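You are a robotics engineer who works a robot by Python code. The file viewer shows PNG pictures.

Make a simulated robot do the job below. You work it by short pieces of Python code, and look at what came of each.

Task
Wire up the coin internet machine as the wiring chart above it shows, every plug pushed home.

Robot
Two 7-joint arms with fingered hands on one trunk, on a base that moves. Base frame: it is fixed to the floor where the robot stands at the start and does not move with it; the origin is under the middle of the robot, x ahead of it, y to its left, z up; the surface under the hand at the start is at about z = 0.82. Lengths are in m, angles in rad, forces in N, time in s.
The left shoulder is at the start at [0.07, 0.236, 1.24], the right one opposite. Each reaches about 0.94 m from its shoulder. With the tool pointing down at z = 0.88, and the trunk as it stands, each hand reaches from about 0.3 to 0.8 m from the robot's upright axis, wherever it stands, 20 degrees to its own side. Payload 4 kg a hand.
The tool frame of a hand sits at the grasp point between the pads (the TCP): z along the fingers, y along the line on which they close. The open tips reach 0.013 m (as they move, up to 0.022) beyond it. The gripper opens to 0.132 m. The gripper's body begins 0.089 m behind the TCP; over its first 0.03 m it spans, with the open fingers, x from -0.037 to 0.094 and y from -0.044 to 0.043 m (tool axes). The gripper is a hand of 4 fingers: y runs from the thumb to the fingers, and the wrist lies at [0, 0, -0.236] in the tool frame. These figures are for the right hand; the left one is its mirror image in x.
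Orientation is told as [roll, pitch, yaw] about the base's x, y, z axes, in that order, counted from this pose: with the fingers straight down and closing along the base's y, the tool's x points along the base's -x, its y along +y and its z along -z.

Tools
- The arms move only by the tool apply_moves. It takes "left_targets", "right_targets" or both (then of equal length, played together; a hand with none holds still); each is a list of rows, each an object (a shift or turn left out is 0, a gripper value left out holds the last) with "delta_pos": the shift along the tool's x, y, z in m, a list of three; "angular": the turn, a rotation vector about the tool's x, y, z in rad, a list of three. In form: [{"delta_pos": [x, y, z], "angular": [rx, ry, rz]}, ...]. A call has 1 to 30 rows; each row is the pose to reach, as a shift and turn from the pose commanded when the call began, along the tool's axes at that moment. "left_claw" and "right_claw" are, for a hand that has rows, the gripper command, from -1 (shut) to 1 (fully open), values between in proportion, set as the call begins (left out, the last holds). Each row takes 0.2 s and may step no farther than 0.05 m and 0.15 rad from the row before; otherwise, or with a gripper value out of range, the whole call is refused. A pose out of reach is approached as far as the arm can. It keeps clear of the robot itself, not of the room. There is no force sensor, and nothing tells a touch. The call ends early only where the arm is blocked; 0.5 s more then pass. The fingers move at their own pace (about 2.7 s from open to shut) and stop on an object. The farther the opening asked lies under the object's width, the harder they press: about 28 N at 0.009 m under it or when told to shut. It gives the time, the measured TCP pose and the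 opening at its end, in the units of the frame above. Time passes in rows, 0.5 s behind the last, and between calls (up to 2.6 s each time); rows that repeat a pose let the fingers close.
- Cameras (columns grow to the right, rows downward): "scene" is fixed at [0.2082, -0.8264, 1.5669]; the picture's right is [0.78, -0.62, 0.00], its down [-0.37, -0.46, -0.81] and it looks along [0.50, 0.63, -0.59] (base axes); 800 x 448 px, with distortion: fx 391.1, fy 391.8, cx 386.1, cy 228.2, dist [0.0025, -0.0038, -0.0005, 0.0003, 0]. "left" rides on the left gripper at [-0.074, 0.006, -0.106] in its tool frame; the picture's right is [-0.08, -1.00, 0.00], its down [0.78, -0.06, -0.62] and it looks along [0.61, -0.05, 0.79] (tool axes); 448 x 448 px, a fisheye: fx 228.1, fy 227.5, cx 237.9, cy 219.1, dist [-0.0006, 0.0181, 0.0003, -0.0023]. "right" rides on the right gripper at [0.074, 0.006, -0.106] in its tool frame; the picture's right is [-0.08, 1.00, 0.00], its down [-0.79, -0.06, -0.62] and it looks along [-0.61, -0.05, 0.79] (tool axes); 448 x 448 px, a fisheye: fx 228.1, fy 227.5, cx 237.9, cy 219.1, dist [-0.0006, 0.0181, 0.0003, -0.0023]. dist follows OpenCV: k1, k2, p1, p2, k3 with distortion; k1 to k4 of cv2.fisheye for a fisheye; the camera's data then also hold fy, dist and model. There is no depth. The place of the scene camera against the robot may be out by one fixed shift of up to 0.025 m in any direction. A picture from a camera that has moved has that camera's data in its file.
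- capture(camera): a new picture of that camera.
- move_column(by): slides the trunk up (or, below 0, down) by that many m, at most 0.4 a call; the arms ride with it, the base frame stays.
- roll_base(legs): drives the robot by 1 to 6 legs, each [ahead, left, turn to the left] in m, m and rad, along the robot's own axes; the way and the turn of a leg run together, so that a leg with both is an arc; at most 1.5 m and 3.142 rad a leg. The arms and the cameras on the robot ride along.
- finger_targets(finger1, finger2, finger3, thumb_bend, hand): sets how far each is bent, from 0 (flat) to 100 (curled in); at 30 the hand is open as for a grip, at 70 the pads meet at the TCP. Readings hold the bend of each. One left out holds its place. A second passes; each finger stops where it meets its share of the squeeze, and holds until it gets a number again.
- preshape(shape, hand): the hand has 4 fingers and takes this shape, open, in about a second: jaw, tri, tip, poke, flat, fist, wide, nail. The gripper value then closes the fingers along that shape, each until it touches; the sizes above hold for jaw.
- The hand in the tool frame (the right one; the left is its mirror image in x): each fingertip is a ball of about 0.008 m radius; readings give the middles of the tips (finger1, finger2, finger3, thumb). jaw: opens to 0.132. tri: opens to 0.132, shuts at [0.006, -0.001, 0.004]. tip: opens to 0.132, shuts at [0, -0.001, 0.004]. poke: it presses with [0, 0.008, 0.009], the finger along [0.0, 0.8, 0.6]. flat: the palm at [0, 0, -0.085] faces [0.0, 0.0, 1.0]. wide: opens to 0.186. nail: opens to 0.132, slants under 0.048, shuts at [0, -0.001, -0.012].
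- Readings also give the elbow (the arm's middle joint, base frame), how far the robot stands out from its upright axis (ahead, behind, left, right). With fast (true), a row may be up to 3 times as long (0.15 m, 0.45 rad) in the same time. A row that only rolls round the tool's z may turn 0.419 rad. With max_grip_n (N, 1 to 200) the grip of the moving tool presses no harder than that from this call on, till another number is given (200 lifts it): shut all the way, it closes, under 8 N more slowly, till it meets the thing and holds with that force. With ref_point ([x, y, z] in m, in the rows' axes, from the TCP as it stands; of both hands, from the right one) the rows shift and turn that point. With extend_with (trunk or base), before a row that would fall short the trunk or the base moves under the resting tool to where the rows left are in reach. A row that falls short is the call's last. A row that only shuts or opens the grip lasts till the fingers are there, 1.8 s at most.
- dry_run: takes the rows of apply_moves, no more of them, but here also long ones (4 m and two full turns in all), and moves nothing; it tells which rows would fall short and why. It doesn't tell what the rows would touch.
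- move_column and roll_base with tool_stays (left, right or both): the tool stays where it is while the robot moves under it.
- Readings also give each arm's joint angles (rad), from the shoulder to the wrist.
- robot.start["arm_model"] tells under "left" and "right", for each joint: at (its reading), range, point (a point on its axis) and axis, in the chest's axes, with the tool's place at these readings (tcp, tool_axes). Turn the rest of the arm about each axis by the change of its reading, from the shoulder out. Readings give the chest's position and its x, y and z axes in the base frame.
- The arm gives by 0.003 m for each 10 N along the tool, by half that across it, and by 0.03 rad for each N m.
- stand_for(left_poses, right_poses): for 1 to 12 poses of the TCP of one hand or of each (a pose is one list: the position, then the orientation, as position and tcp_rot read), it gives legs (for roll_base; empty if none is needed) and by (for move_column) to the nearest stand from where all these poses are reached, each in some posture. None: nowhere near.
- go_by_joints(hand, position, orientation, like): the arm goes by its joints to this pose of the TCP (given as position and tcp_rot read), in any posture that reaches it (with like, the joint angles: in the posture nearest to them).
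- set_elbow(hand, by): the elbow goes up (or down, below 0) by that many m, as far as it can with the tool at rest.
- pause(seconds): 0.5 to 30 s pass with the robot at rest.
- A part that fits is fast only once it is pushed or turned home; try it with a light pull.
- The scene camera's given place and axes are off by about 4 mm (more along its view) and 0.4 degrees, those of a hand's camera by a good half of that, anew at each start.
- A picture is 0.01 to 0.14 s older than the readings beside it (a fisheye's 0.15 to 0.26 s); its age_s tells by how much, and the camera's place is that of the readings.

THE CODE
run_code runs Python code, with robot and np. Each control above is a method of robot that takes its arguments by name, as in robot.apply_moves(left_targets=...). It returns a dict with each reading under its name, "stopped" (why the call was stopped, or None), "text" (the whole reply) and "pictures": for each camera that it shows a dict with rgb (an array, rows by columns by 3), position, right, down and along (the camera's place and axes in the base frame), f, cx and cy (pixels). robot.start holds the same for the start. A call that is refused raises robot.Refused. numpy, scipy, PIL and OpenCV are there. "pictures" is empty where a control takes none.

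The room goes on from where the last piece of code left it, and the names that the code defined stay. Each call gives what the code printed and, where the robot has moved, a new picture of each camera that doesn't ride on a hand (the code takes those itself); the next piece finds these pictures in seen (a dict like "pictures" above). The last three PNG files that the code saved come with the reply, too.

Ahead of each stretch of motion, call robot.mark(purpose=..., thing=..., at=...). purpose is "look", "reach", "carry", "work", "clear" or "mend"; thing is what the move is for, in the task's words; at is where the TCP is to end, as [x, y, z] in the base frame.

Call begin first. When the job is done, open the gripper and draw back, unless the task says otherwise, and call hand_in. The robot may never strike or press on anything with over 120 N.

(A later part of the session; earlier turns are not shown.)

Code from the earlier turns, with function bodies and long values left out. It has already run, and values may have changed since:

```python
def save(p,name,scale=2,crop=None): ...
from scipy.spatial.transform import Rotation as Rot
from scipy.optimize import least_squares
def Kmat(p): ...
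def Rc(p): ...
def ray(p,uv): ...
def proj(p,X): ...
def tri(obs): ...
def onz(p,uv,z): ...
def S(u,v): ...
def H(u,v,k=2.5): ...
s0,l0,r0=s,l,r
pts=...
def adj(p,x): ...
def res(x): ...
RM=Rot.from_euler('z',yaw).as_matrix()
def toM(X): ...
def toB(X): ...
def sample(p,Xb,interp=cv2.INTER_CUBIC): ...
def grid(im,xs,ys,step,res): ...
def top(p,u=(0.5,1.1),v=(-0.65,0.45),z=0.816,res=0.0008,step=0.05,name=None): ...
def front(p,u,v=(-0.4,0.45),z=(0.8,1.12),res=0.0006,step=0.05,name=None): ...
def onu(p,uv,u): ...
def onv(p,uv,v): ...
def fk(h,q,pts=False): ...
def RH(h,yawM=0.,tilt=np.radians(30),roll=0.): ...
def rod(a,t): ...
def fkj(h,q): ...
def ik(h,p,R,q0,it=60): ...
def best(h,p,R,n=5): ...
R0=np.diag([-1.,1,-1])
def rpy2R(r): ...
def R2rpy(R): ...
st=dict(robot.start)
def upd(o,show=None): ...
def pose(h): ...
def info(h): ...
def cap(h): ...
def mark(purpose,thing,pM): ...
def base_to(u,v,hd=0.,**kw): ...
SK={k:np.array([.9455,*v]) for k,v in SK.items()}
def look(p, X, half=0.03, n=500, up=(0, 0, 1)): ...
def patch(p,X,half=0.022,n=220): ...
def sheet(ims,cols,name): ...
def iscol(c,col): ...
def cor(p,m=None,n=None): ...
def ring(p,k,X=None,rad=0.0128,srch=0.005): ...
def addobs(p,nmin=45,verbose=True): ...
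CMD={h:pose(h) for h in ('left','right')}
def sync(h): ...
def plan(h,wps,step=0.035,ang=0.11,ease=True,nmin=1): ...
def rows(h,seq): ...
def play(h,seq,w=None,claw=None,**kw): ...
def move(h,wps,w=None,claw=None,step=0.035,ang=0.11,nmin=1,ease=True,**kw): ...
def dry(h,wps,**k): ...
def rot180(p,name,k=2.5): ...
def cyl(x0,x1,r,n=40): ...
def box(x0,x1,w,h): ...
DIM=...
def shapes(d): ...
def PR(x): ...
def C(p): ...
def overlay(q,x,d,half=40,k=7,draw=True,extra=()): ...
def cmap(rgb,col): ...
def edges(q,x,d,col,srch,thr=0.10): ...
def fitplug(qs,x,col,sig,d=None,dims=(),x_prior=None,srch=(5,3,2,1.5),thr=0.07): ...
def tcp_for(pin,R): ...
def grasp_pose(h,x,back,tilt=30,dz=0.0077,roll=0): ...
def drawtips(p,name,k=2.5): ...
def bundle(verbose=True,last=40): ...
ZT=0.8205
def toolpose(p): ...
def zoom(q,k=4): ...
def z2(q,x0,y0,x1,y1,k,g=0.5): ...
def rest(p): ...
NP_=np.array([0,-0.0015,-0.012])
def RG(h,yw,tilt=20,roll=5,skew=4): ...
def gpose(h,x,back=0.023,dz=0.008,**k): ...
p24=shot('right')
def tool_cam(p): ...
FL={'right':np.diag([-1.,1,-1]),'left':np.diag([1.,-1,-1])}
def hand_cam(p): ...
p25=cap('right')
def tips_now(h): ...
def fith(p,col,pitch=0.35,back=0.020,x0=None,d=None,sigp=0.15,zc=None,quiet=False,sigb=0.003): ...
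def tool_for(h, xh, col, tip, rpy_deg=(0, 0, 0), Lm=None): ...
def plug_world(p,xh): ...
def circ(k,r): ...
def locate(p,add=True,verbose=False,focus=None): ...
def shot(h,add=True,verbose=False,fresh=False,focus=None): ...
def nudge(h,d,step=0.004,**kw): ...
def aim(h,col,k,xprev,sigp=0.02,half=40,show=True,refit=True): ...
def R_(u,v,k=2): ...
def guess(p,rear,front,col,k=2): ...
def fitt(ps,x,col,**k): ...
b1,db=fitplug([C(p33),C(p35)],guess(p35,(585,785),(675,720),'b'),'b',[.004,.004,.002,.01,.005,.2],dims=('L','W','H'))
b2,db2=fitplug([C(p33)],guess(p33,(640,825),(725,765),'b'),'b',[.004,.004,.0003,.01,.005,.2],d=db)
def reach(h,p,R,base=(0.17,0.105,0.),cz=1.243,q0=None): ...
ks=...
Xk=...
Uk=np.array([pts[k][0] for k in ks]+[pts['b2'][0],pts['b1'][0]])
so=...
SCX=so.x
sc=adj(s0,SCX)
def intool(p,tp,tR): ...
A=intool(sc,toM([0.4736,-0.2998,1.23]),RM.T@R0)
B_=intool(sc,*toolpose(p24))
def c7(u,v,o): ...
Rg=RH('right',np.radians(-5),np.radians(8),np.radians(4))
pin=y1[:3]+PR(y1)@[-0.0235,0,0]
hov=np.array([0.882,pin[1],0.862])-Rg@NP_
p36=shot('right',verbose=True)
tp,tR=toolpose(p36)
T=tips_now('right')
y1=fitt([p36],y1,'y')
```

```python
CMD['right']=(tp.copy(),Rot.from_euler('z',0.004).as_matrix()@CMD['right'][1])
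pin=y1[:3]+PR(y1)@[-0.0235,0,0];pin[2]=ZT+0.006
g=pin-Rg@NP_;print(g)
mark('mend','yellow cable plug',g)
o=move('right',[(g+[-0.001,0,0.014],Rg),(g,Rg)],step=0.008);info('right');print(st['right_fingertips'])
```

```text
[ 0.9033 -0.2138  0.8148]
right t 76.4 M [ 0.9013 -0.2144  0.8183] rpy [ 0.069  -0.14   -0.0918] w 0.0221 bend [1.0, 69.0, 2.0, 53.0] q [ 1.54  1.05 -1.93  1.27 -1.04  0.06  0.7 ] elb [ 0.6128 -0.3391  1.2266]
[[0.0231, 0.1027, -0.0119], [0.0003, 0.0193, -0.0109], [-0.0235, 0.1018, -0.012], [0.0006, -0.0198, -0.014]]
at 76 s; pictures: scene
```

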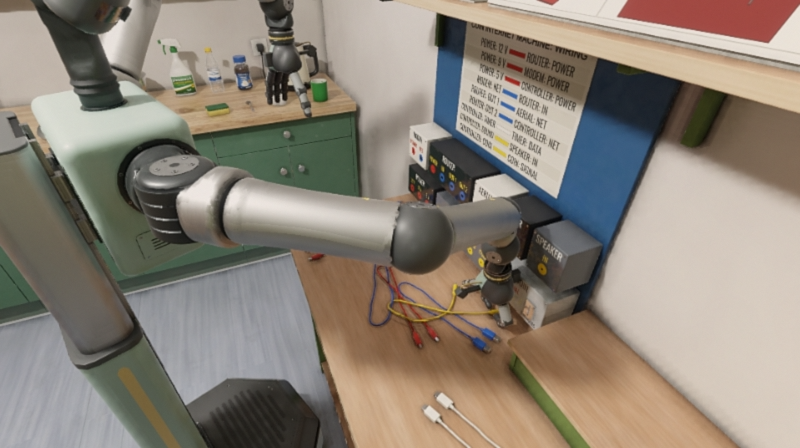

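```python
def chk(x,col,back=0.0235,h='right',name='a.png'):
    p=shot(h,add=False);tp,tR=toolpose(p);x=fitt([p],x,col)
    c=x[:3]+PR(x)@[-back,0,0];pn=tp+tR@NP_
    print('tool-cmd mm',((tp-CMD[h][0])*1000).round(1),'tips h',[float(round((tp+tR@t)[2]-ZT,4)) for t in np.array(st[h+'_fingertips'])],'pinch-plug (plug axes) mm',(PR(x).T@(pn-c)*1000).round(1))
    rot180(p,name,2);return p,x
p37,y1=chk(y1,'y')
```

```text
fit [ 0.9233 -0.2239  0.8262  0.      0.0011 -0.3418] sd [0.0003 0.0001 0.0003 0.0001 0.0048 0.0057] n [109] {}
tool-cmd mm [ 0.3 -0.2  3.2] tips h [0.0131, 0.0095, 0.0197, 0.0098] pinch-plug (plug axes) mm [0.5 0.  3.4]
at 76 s; pictures: a.png
```

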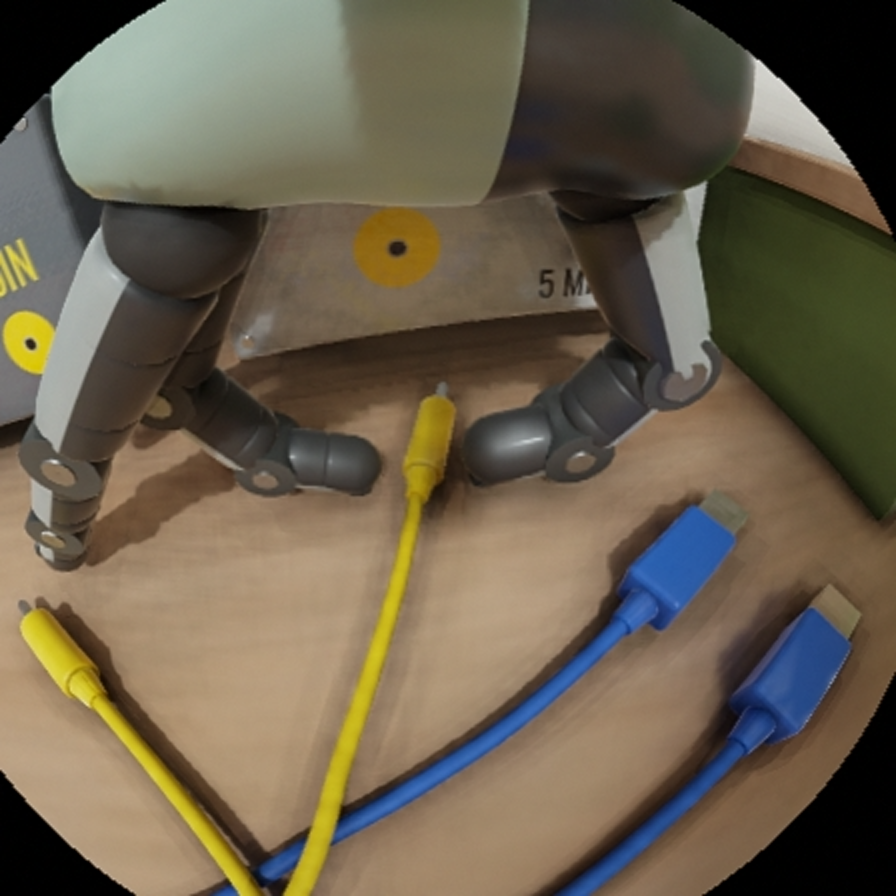

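```python
o=play('right',[CMD['right']],w=0.002,max_grip_n=5);info('right')
xv=np.array([0.0232,-0.0028,0.0084,0,0,0])
pt,Rt=tool_for('right',xv,'y',SK['coin']-[0.010,0,0],(0,-6,3));print(pt)
mark('carry','yellow cable plug',pt)
o=move('right',[(g+[-0.004,0,0.016],None)],step=0.008,ease=False);info('right')
o=move('right',[(pt,Rt)],step=0.012,w=0.002,max_grip_n=14);info('right');print(st['right_fingertips'])
```

```text
right t 77.5 M [ 0.9031 -0.2136  0.8177] rpy [ 0.069  -0.141  -0.0898] w 0.009 bend [2.0, 74.0, 1.0, 90.0] q [ 1.54  1.05 -1.93  1.27 -1.04  0.06  0.69] elb [ 0.6128 -0.3391  1.2266]
[ 0.8967 -0.2176  0.8606]
right t 78.6 M [ 0.8971 -0.2126  0.8297] rpy [ 0.073  -0.139  -0.0878] w 0.0046 bend [17.0, 74.0, 19.0, 90.0] q [ 1.56  1.08 -1.92  1.31 -1.07  0.05  0.7 ] elb [ 0.6067 -0.3488  1.2369]
right t 79.9 M [ 0.8951 -0.2172  0.8597] rpy [ 0.001  -0.108   0.0552] w 0.0038 bend [20.0, 74.0, 26.0, 90.0] q [ 1.64  1.05 -1.93  1.3  -1.19  0.05  0.57] elb [ 0.6123 -0.3375  1.2502]
[[0.0226, 0.0845, 0.0021], [-0.0004, 0.0083, -0.0102], [-0.0237, 0.078, 0.0046], [-0.0006, -0.0145, -0.0128]]
at 80 s; pictures: scene
```

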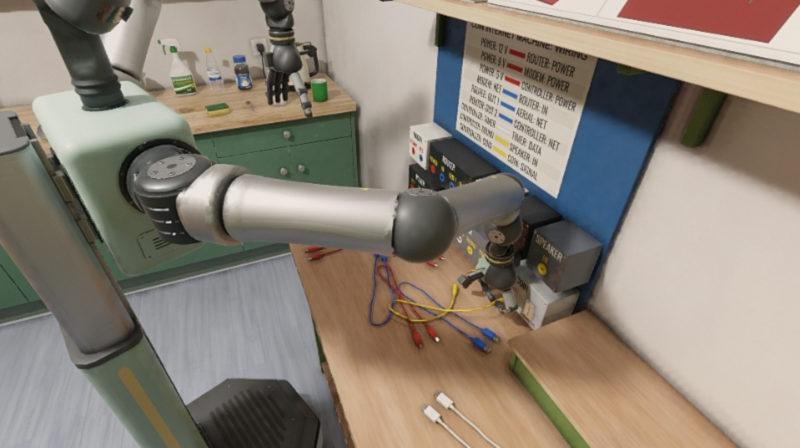

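```python
p38,x38,e=aim('right','y','coin',xv,sigp=0.05,half=48)
sheet([z2(p,165,170,265,270,7,0.7) for p in (p25,p38)],2,'b.png')
```

```text
rings [('cSND', 56, 0.0122), ('coin', 70, 0.0122)] n [ 0.0003 -0.0002 -0.     -0.0006 -0.0001 -0.0004]
in hand [ 0.0229 -0.0039  0.0056] deg [-0.   2.4 -6.4] sd [0.0005 0.0001 0.0011 0.0001 0.0455 0.0101] back 0.0229 at pinch [ 0.0001 -0.0013  0.0065] n 59
tip-socket mm [-9.4 -2.5 -4.7] plug deg [ 0.9 -3.8 -3.3] tool-cmd mm [ 0.6 -0.1 -1.5]
at 80 s; pictures: a.png, b.png
```

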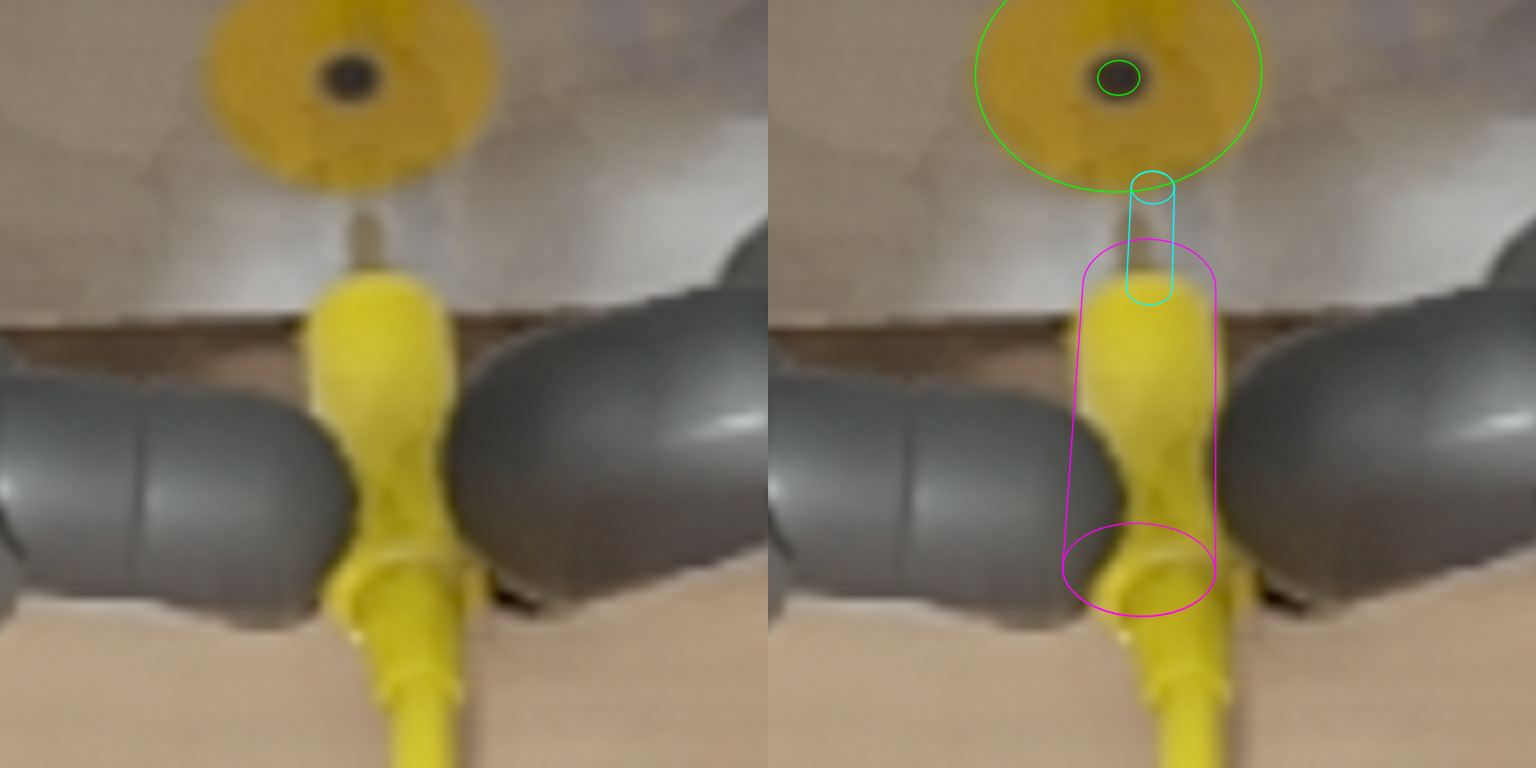

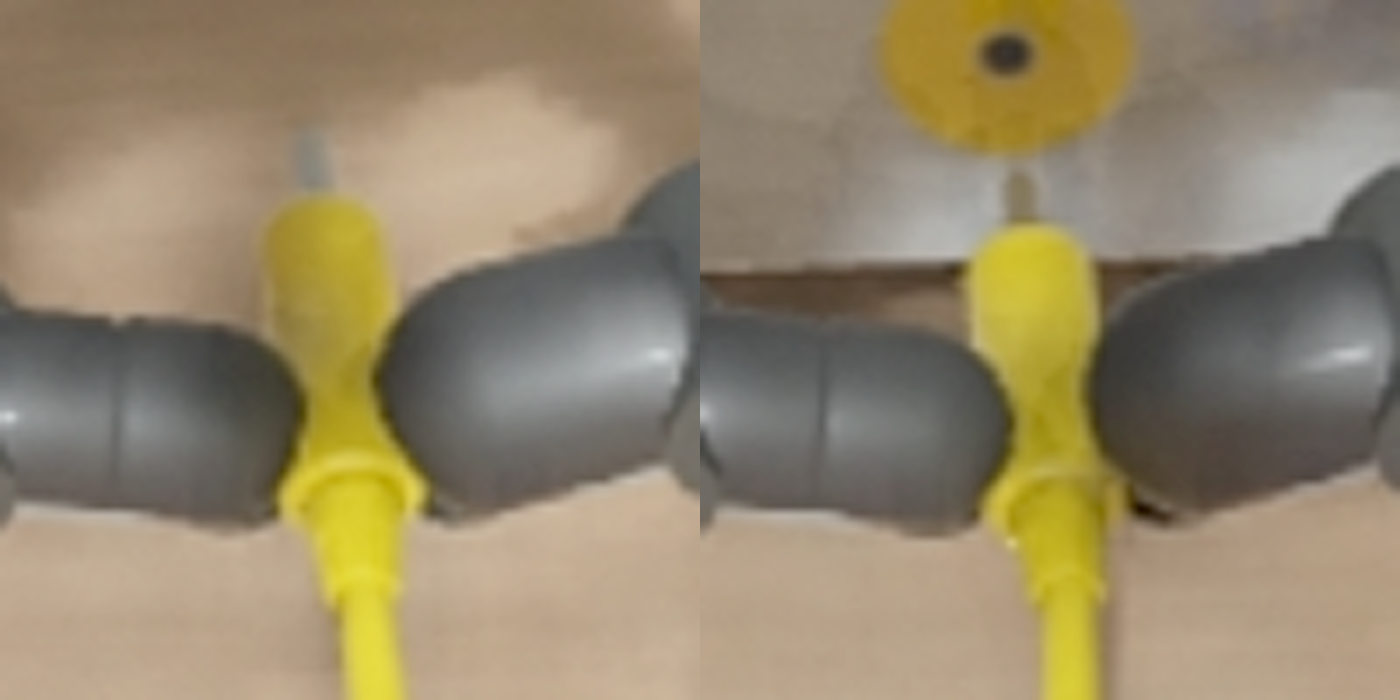

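```python
def show(p,xh,col,k,half=48):
    h=p['h'];xw=plug_world(p,xh);e=xw[:3]+PR(xw)@[DIM[col]['Lm'],0,0]-SK[k]
    print('tip-socket mm',(e*1000).round(1),'plug deg',np.degrees(xw[3:]).round(1),'tool-cmd mm',((toolpose(p)[0]-CMD[h][0])*1000).round(1))
    d=DIM[col];ex=[circ(k,0.012),circ(k,d['Wm']/2) if d['round'] else SK[k]+np.array([[0,1,1],[0,1,-1],[0,-1,-1],[0,-1,1]])*[0,d['Wm']/2,d['Hm']/2]]
    sheet([overlay(C(p),xw,d,half=half,k=7,draw=dr,extra=ex if dr else []) for dr in (False,True)],2,'a.png');return e
x38=fith(p38,'y',0.1,0.020);e=show(p38,x38,'y','coin')
```

```text
in hand [ 0.0196 -0.0032  0.0046] deg [ 0.   6.9 -0.6] sd [0.0005 0.0001 0.0005 0.0001 0.0171 0.0052] back 0.0198 at pinch [-0.    -0.003  0.007] n 80
tip-socket mm [-12.5  -0.8  -7. ] plug deg [0.2 0.6 2.5] tool-cmd mm [ 0.6 -0.1 -1.5]
at 80 s; pictures: a.png
```

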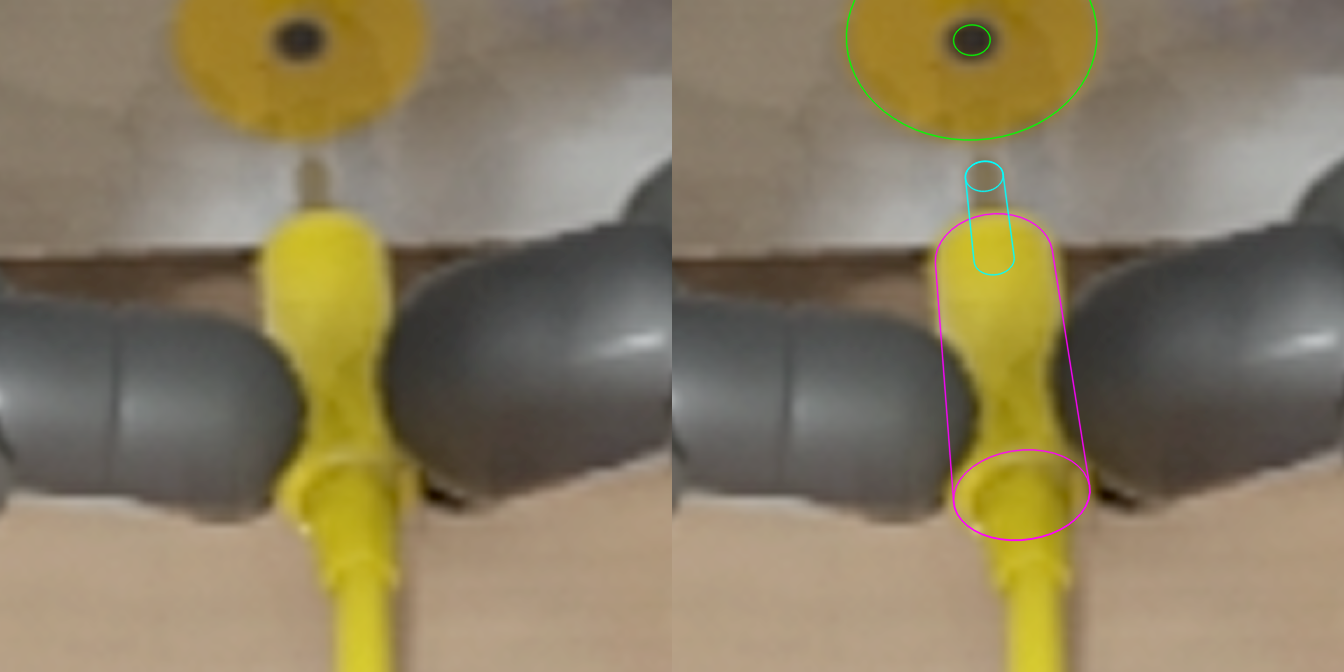

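```python
def goto_tip(h,p,xh,col,k,off,rpy,step=0.006,**kw):
    # relative correction: the measured tool pose is moved to the wanted one
    pt,Rt=tool_for(h,xh,col,SK[k]+np.array(off),rpy);tp,tR=toolpose(p)
    c,Rc_=CMD[h];Rn=Rt@tR.T@Rc_
    th=FL[h].T@(xh[:3]+PR(xh)@[DIM[col]['Lm'],0,0])
    tipc=c+Rc_@th+((SK[k]+np.array(off))-(tp+tR@th))
    return move(h,[(tipc-Rn@th,Rn)],step=step,ang=0.06,**kw)
mark('work','yellow cable plug',SK['coin']-[0.02,0,0.007])
o=goto_tip('right',p38,x38,'y','coin',[-0.003,0,0],(-4,-3.5,1.5));info('right');print(st['right_fingertips'])
```

```text
right t 81.6 M [ 0.9039 -0.2159  0.8642] rpy [-0.077  -0.175   0.0462] w 0.0032 bend [26.0, 74.0, 27.0, 90.0] q [ 1.65  1.04 -1.94  1.36 -1.19 -0.06  0.64] elb [ 0.6123 -0.3393  1.2525]
[[0.0228, 0.0783, 0.0026], [0.0, 0.008, -0.0101], [-0.0237, 0.078, 0.0046], [-0.0006, -0.0145, -0.0128]]
at 82 s; pictures: scene
```

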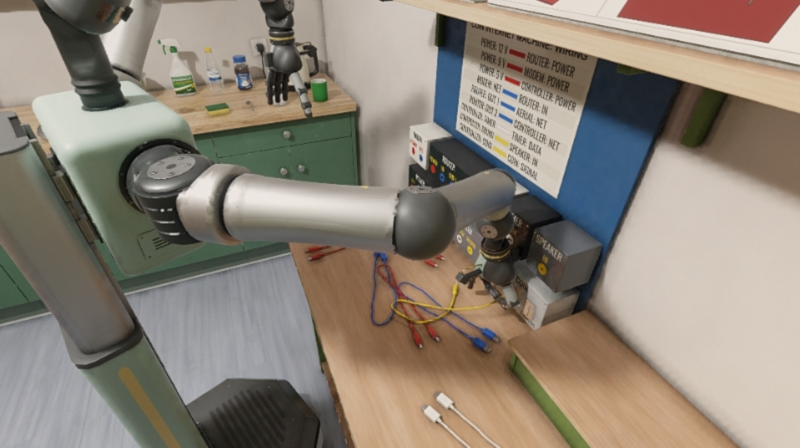

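```python
p39=shot('right',False,True,focus='coin');x39=fith(p39,'y',x38[4],0.0198,x0=x38,sigp=0.03,sigb=0.001);e=show(p39,x39,'y','coin')
sheet([z2(p,165,170,265,270,7,0.7) for p in (p38,p39)],2,'b.png')
```

```text
rings [('coin', 60, 0.0123)] n [ 0.0003 -0.0004  0.0007 -0.0005 -0.0009 -0.0003]
in hand [ 0.0196 -0.0031  0.0042] deg [-0.   6.7 -0.8] sd [0.0004 0.0001 0.0005 0.0001 0.0152 0.0055] back 0.0198 at pinch [-0.0001 -0.0028  0.0065] n 73
tip-socket mm [-4.6  0.1  1.4] plug deg [-4.2 -3.6  1.4] tool-cmd mm [-1.1 -0.2  0.4]
at 82 s; pictures: a.png, b.png
```

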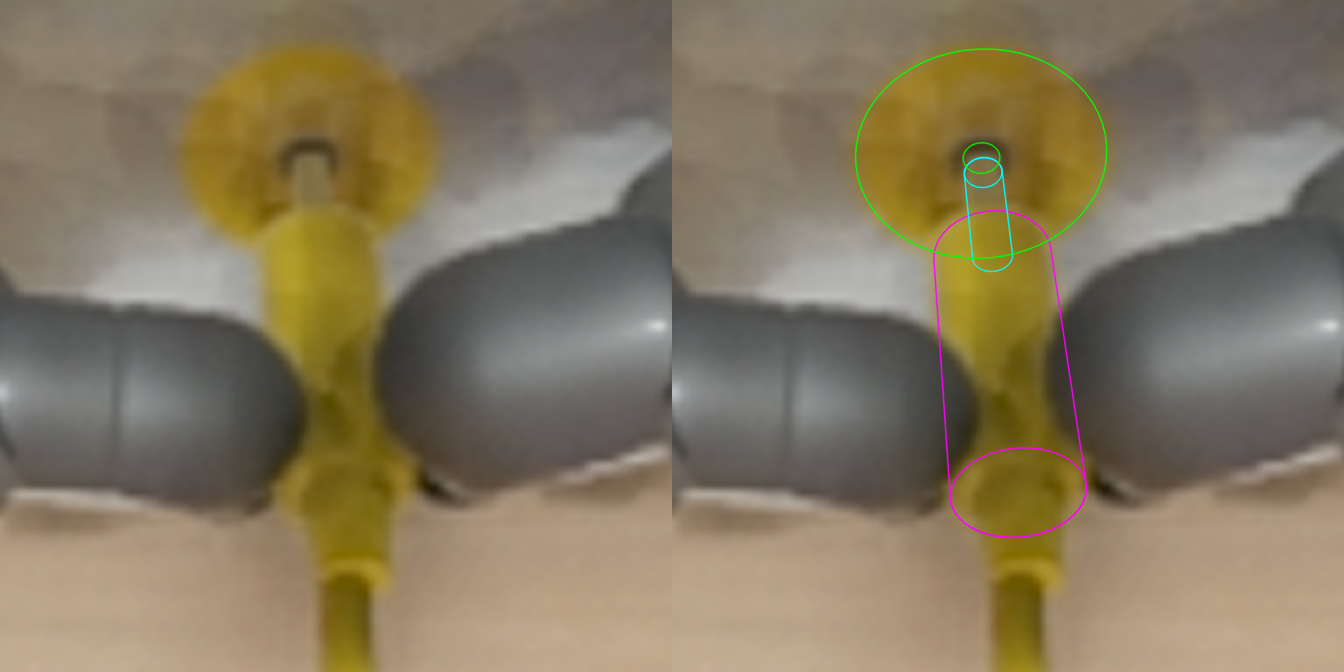

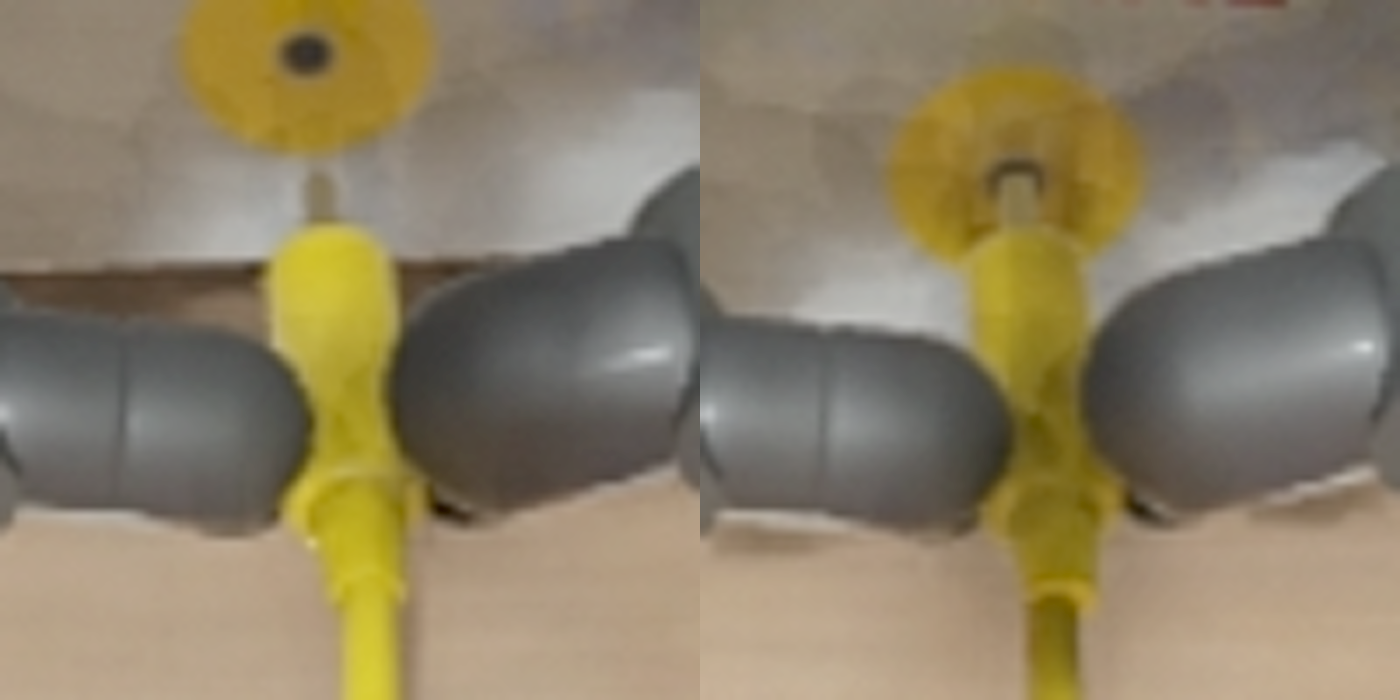

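```python
o=nudge('right',[0.0035,0,-0.0007]);info('right')
```

```text
right t 82.5 M [ 0.9071 -0.2166  0.8626] rpy [-0.077  -0.175   0.0442] w 0.0029 bend [26.0, 74.0, 27.0, 90.0] q [ 1.65  1.03 -1.94  1.34 -1.19 -0.06  0.64] elb [ 0.6173 -0.3346  1.2498]
at 82 s; pictures: scene
```

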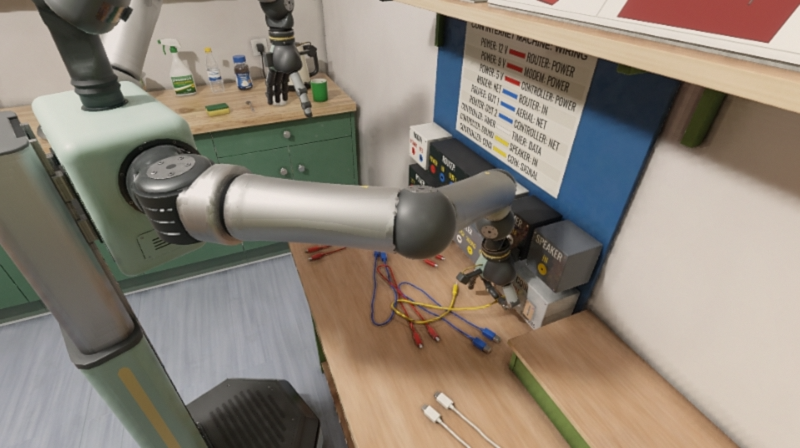

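```python
p40=shot('right',False,True,focus='coin');e=show(p40,x39,'y','coin')
sheet([z2(p,175,175,255,255,9,0.7) for p in (p39,p40)],2,'b.png')
```

```text
rings [('coin', 61, 0.0122)] n [-0.0002 -0.0012  0.0001 -0.0006  0.0001 -0.0009]
tip-socket mm [-2.   0.7 -0.5] plug deg [-4.1 -3.5  1.3] tool-cmd mm [-2.   0.5 -0.8]
at 82 s; pictures: a.png, b.png
```

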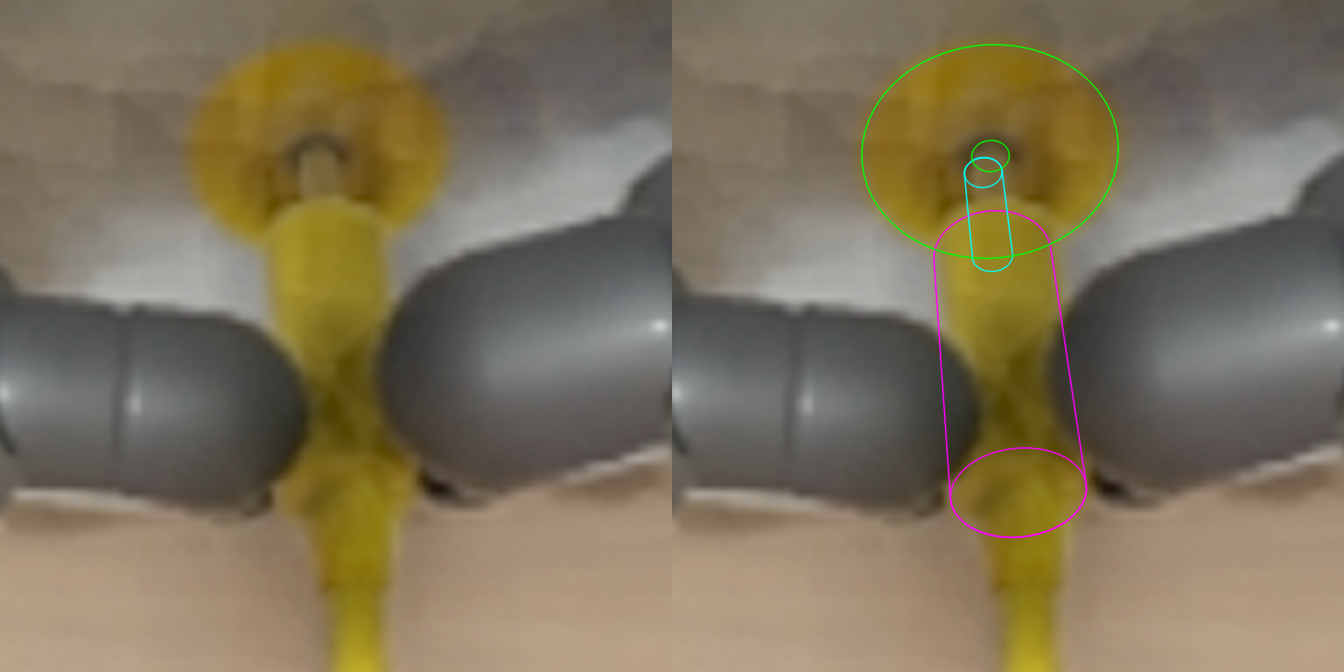

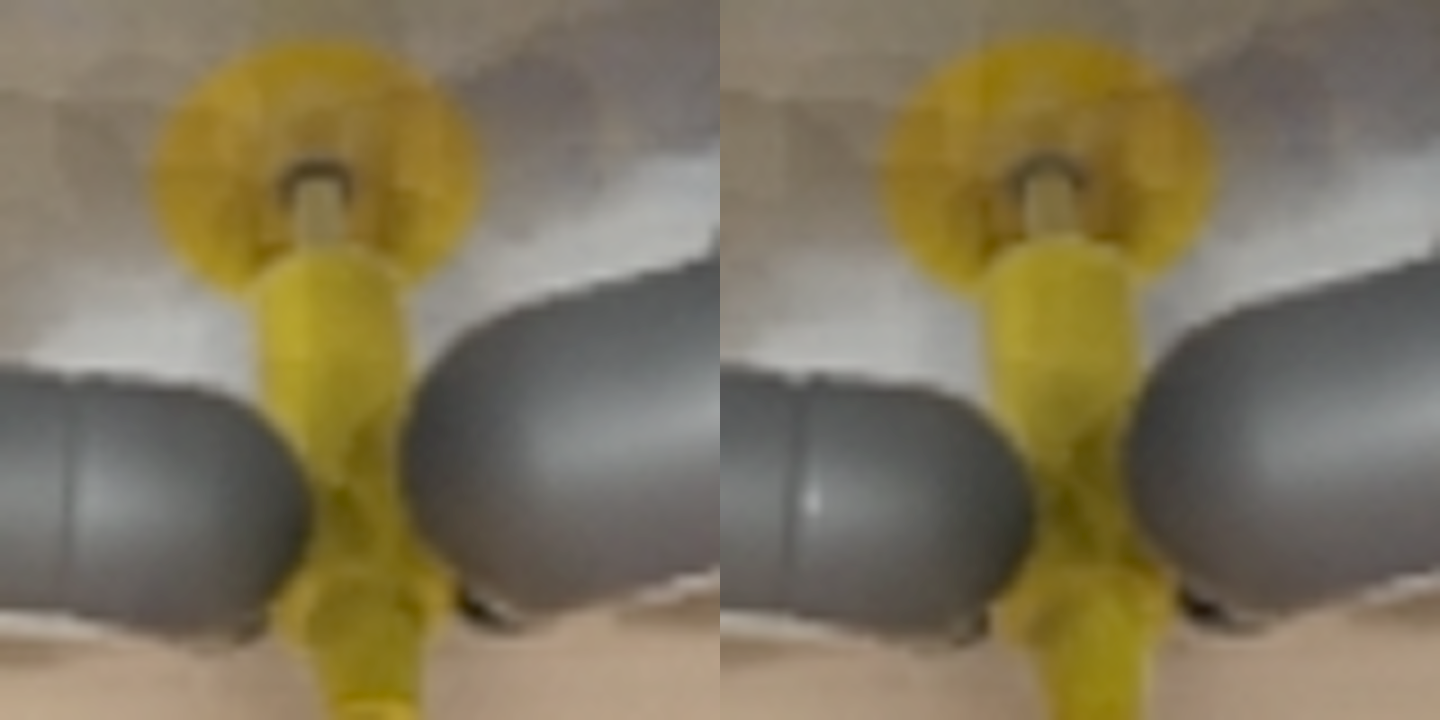

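```python
o=nudge('right',[0.008,-0.0002,0.0015],step=0.003,ease=False);info('right');print(st['right_fingertips'])
```

```text
right t 83.5 M [ 0.9132 -0.2161  0.8646] rpy [-0.076  -0.171   0.0462] w 0.0027 bend [26.0, 74.0, 27.0, 90.0] q [ 1.64  1.01 -1.94  1.31 -1.19 -0.05  0.62] elb [ 0.6173 -0.3325  1.253 ]
[[0.0228, 0.0783, 0.0026], [0.0, 0.008, -0.0101], [-0.0237, 0.078, 0.0046], [-0.0006, -0.0145, -0.0128]]
at 83 s; pictures: scene
```

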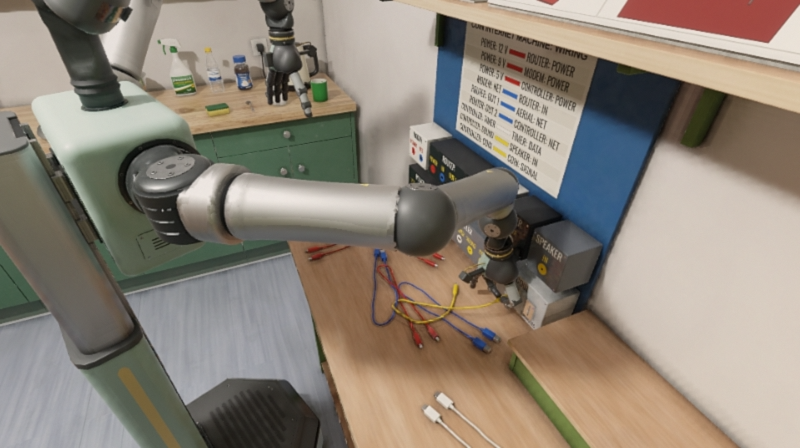

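```python
p41=shot('right',False,True,focus='coin');e=show(p41,x39,'y','coin')
sheet([z2(p,175,175,255,255,9,0.7) for p in (p40,p41)],2,'b.png');rot180(p41,'c.png',2)
```

```text
rings [('coin', 54, 0.012)] n [-0.0005  0.0001 -0.0008  0.0003  0.001  -0.0001]
tip-socket mm [3.8 0.6 0.4] plug deg [-4.2 -3.3  1.4] tool-cmd mm [-4.2  0.5 -1.3]
at 83 s; pictures: a.png, b.png, c.png
```

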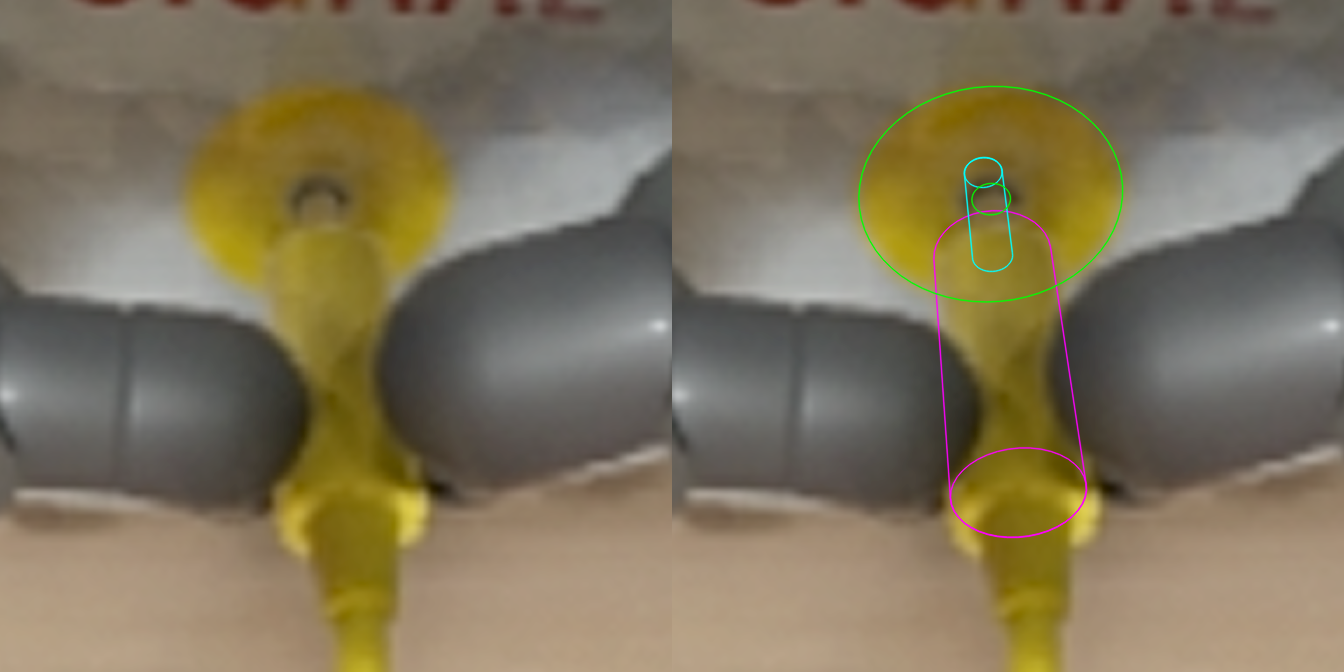

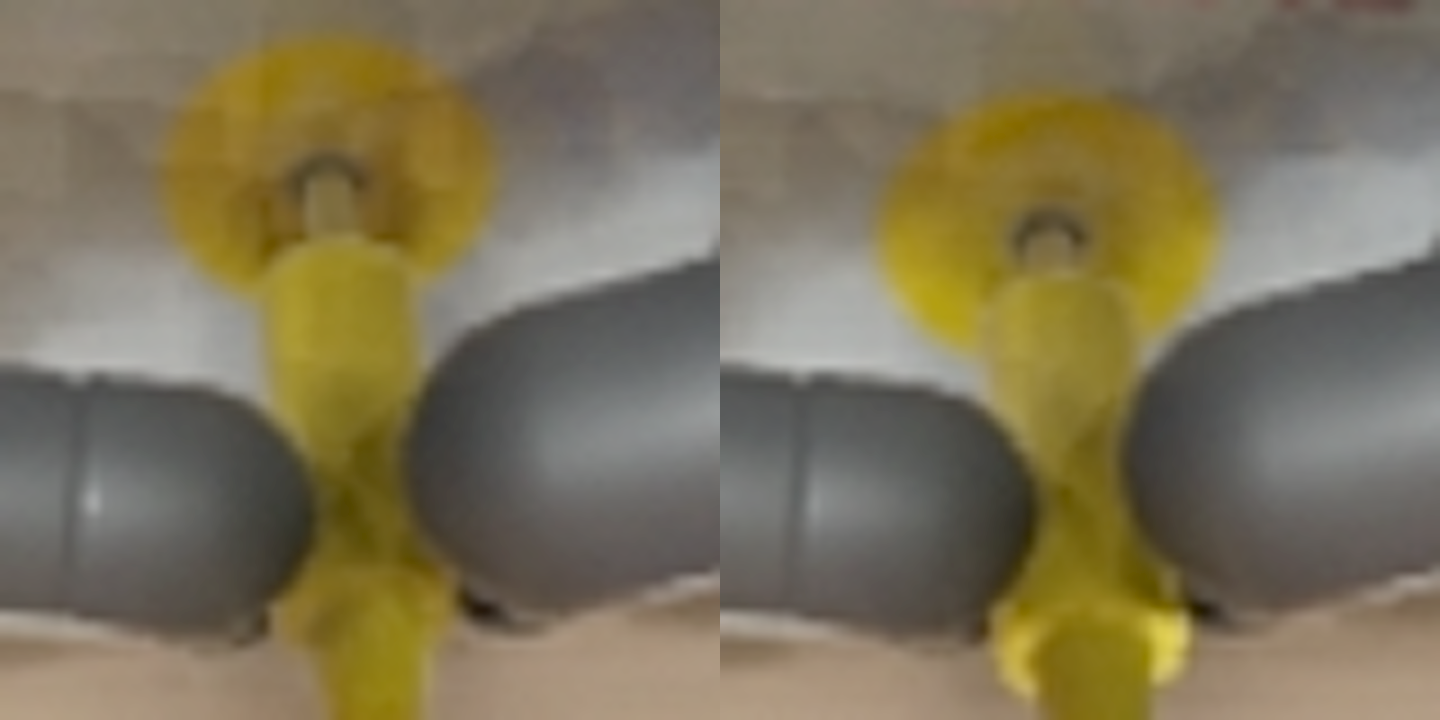

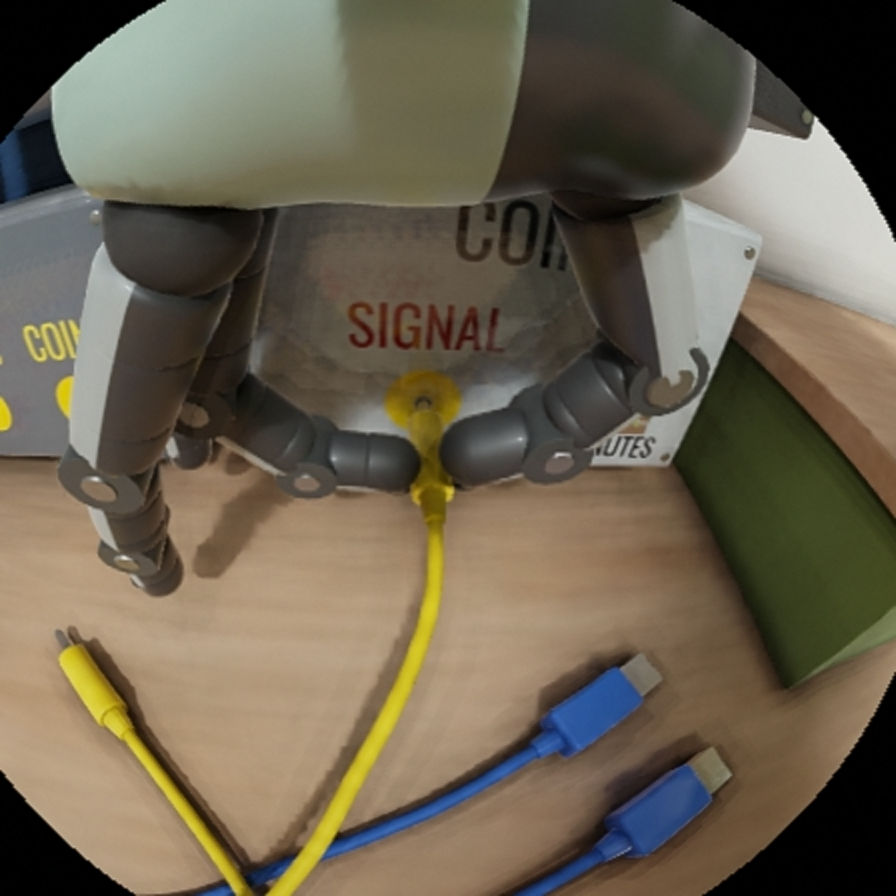

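```python
for p in (p39,p40,p41):
    xh_=fith(p,'y',0.1,0.019,sigp=0.1);xw=plug_world(p,xh_);print((xw[:3]-SK['coin'])*1000,np.degrees(xw[3:]))
c0=CMD['right'][0].copy()
o=play('right',[(c0+[-0.002,0,0],CMD['right'][1])]*3+[(c0+[d,-0.0003,0.0003],CMD['right'][1]) for d in (0,0.002,0.004)],w=0.0,max_grip_n=26);info('right');print(st['right_fingertips'])
```

```text
in hand [ 0.0196 -0.0031  0.0041] deg [-0.   6.8 -0.8] sd [0.0005 0.0001 0.0005 0.0001 0.0182 0.0055] back 0.0198 at pinch [-0.0001 -0.0028  0.0065] n 73
[-16.5846  -0.1792   0.6557] [-4.1471 -3.5118  1.3941]
in hand [ 0.0197 -0.0037  0.0052] deg [-0.   4.1 -1.9] sd [0.0005 0.0001 0.0005 0.0001 0.0188 0.0054] back 0.0198 at pinch [-0.0001 -0.0031  0.0066] n 73
[-14.0887  -0.0894  -0.1783] [-3.8729 -6.2094  0.3996]
in hand [ 0.0161 -0.0037  0.0059] deg [ 0.   5.6 -1.8] sd [0.0005 0.0002 0.0005 0.0001 0.0201 0.0073] back 0.0161 at pinch [ 0.     -0.0032  0.0075] n 61
[-11.9516  -0.3456   0.842 ] [-4.0116 -4.4588  0.4374]
right t 85.0 M [ 0.9159 -0.2176  0.8651] rpy [-0.077  -0.17    0.0462] w 0.0003 bend [26.0, 74.0, 27.0, 90.0] q [ 1.64  1.   -1.94  1.28 -1.19 -0.04  0.61] elb [ 0.6228 -0.3257  1.2497]
[[0.0233, 0.0777, 0.0036], [-0.0003, 0.0079, -0.0091], [-0.0232, 0.0779, 0.0025], [0.0005, -0.0134, -0.0122]]
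at 85 s; pictures: scene
```

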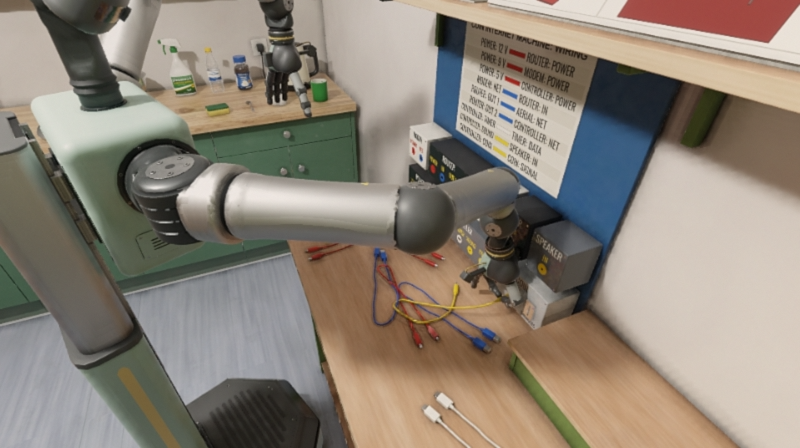

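```python
p42=shot('right',False,True,focus='coin');print((toolpose(p42)[0]-CMD['right'][0])*1000)
sheet([z2(p,175,175,255,265,9,0.7) for p in (p41,p42)],2,'b.png');rot180(p42,'c.png',2)
```

```text
rings [('coin', 53, 0.012)] n [-0.0001  0.0009 -0.0006  0.0007  0.0006  0.0006]
[-5.7443  0.2581 -1.1747]
at 85 s; pictures: b.png, c.png
```

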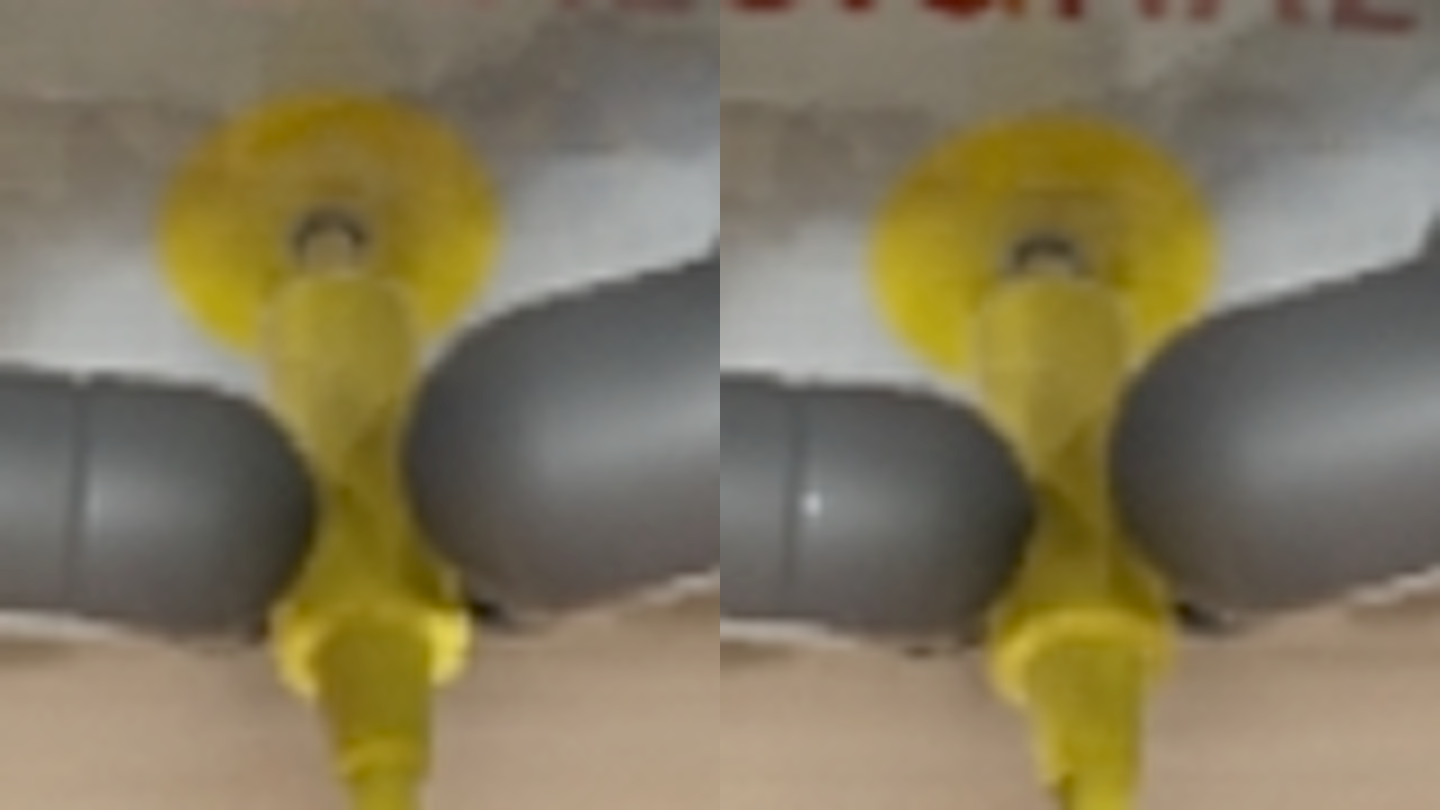

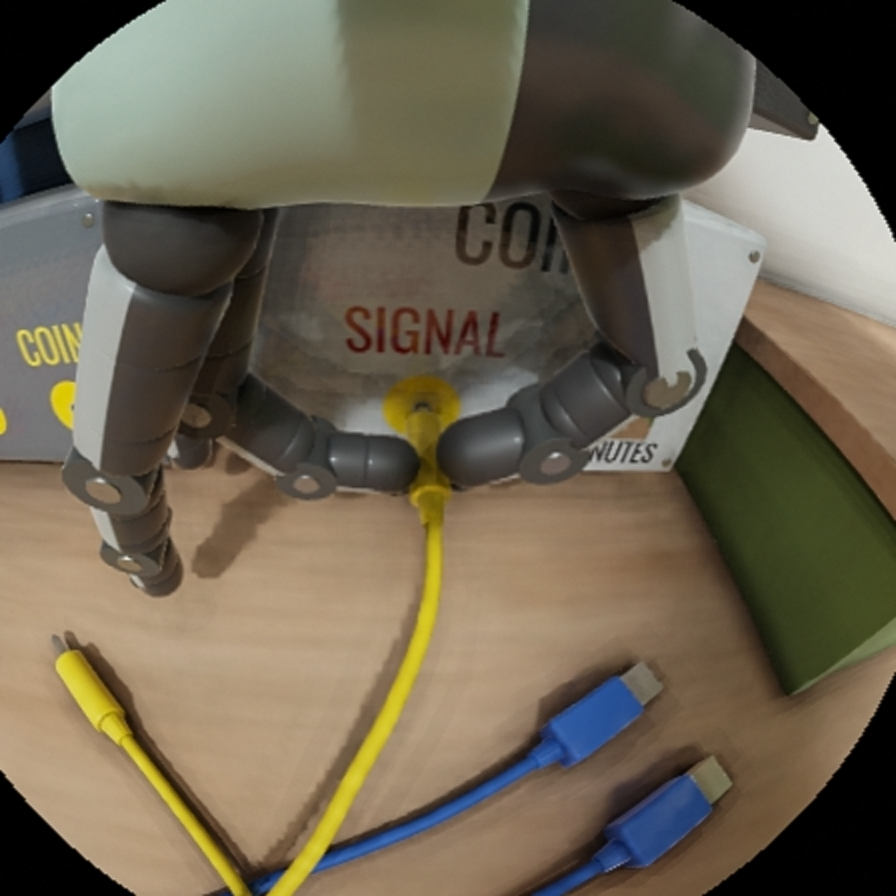

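```python
o=nudge('right',[-0.004,0,0.001],nmin=2)
o=play('right',[CMD['right']],w=0.014);info('right');print(st['right_fingertips'])
```

```text
right t 87.3 M [ 0.9159 -0.2219  0.8643] rpy [-0.085  -0.172   0.0352] w 0.0145 bend [3.0, 71.0, 17.0, 55.0] q [ 1.67  1.   -1.98  1.3  -1.18 -0.04  0.64] elb [ 0.6179 -0.3292  1.2534]
[[0.0231, 0.1017, -0.0113], [0.0007, 0.0157, -0.01], [-0.0227, 0.0861, 0.0002], [0.0, -0.0179, -0.0119]]
at 87 s; pictures: scene
```

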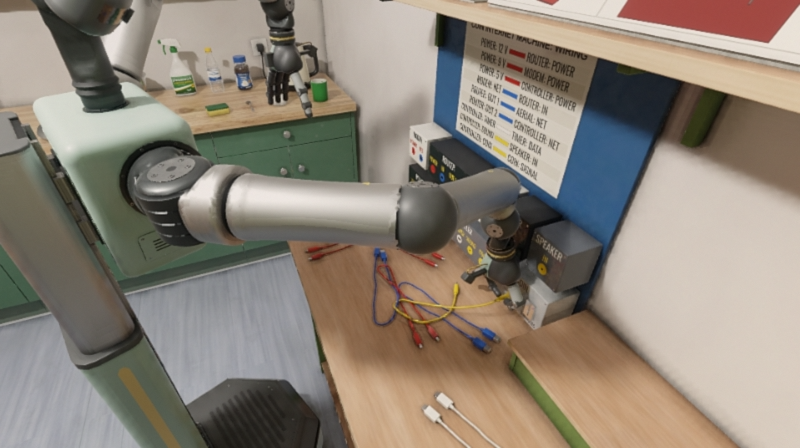

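```python
p43=shot('right',False,True,focus='coin');print((toolpose(p43)[0]-CMD['right'][0])*1000)
sheet([z2(p,175,175,255,265,9,0.7) for p in (p42,p43)],2,'b.png')
def insock(p,col,k,d0=0.008,half=45,plot=True):
    # plug whose pin is in socket k: fit gap, pitch and yaw
    q=C(p);d=DIM[col]
    def X(z):
        R=Rot.from_euler('xyz',[z[5],z[1],z[2]]).as_matrix();return np.r_[SK[k]+[0,z[3],z[4]]-R[:,0]*z[0],z[5],z[1],z[2]]
    z=np.array([d0,0,0,0,0,0.])
    for s_ in (5,3,2,1.5,1.5):
        e=edges(q,X(z),d,col,s_,0.07)
        def f(dz):
            x=X(z+dz);r=((proj(q,toB(e[0]@PR(x).T+x[:3]))-e[1])*e[2]).sum(1)/0.6;r=np.sign(r)*np.sqrt(np.log1p(r*r));w=z+dz
            return np.r_[r,(w[0]-d0)/0.006,w[1]/0.06,w[2]/0.06,w[3]/0.0003,w[4]/0.0003,w[5]/(1e-4 if d['round'] else 0.03)]
        so=least_squares(f,np.zeros(6),x_scale=[.001,.03,.03,.001,.001,.03]);z=z+so.x
    sd=np.sqrt(np.diag(np.linalg.inv(so.jac.T@so.jac)))
    print(k,'gap mm %.1f (sd %.1f) pitch %.1f (sd %.1f) yaw %.1f'%(z[0]*1000,sd[0]*1000,np.degrees(z[1]),np.degrees(sd[1]),np.degrees(z[2])),'n',len(e[0]))
    if plot:sheet([overlay(q,X(z),d,half=half,k=7,draw=dr,extra=[circ(k,0.012)] if dr else []) for dr in (False,True)],2,'a.png')
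    return X(z)
xw=insock(p42,'y','coin');xw=insock(p43,'y','coin')
```

```text
rings [('coin', 61, 0.0121)] n [ 0.0006  0.0014  0.0003  0.0005 -0.0007  0.001 ]
[-1.1556 -3.9302 -1.4151]
coin gap mm 8.0 (sd 0.6) pitch -5.3 (sd 1.6) yaw 1.0 n 55
coin gap mm 8.3 (sd 0.6) pitch -2.3 (sd 1.2) yaw -0.6 n 97
at 87 s; pictures: b.png, a.png
```

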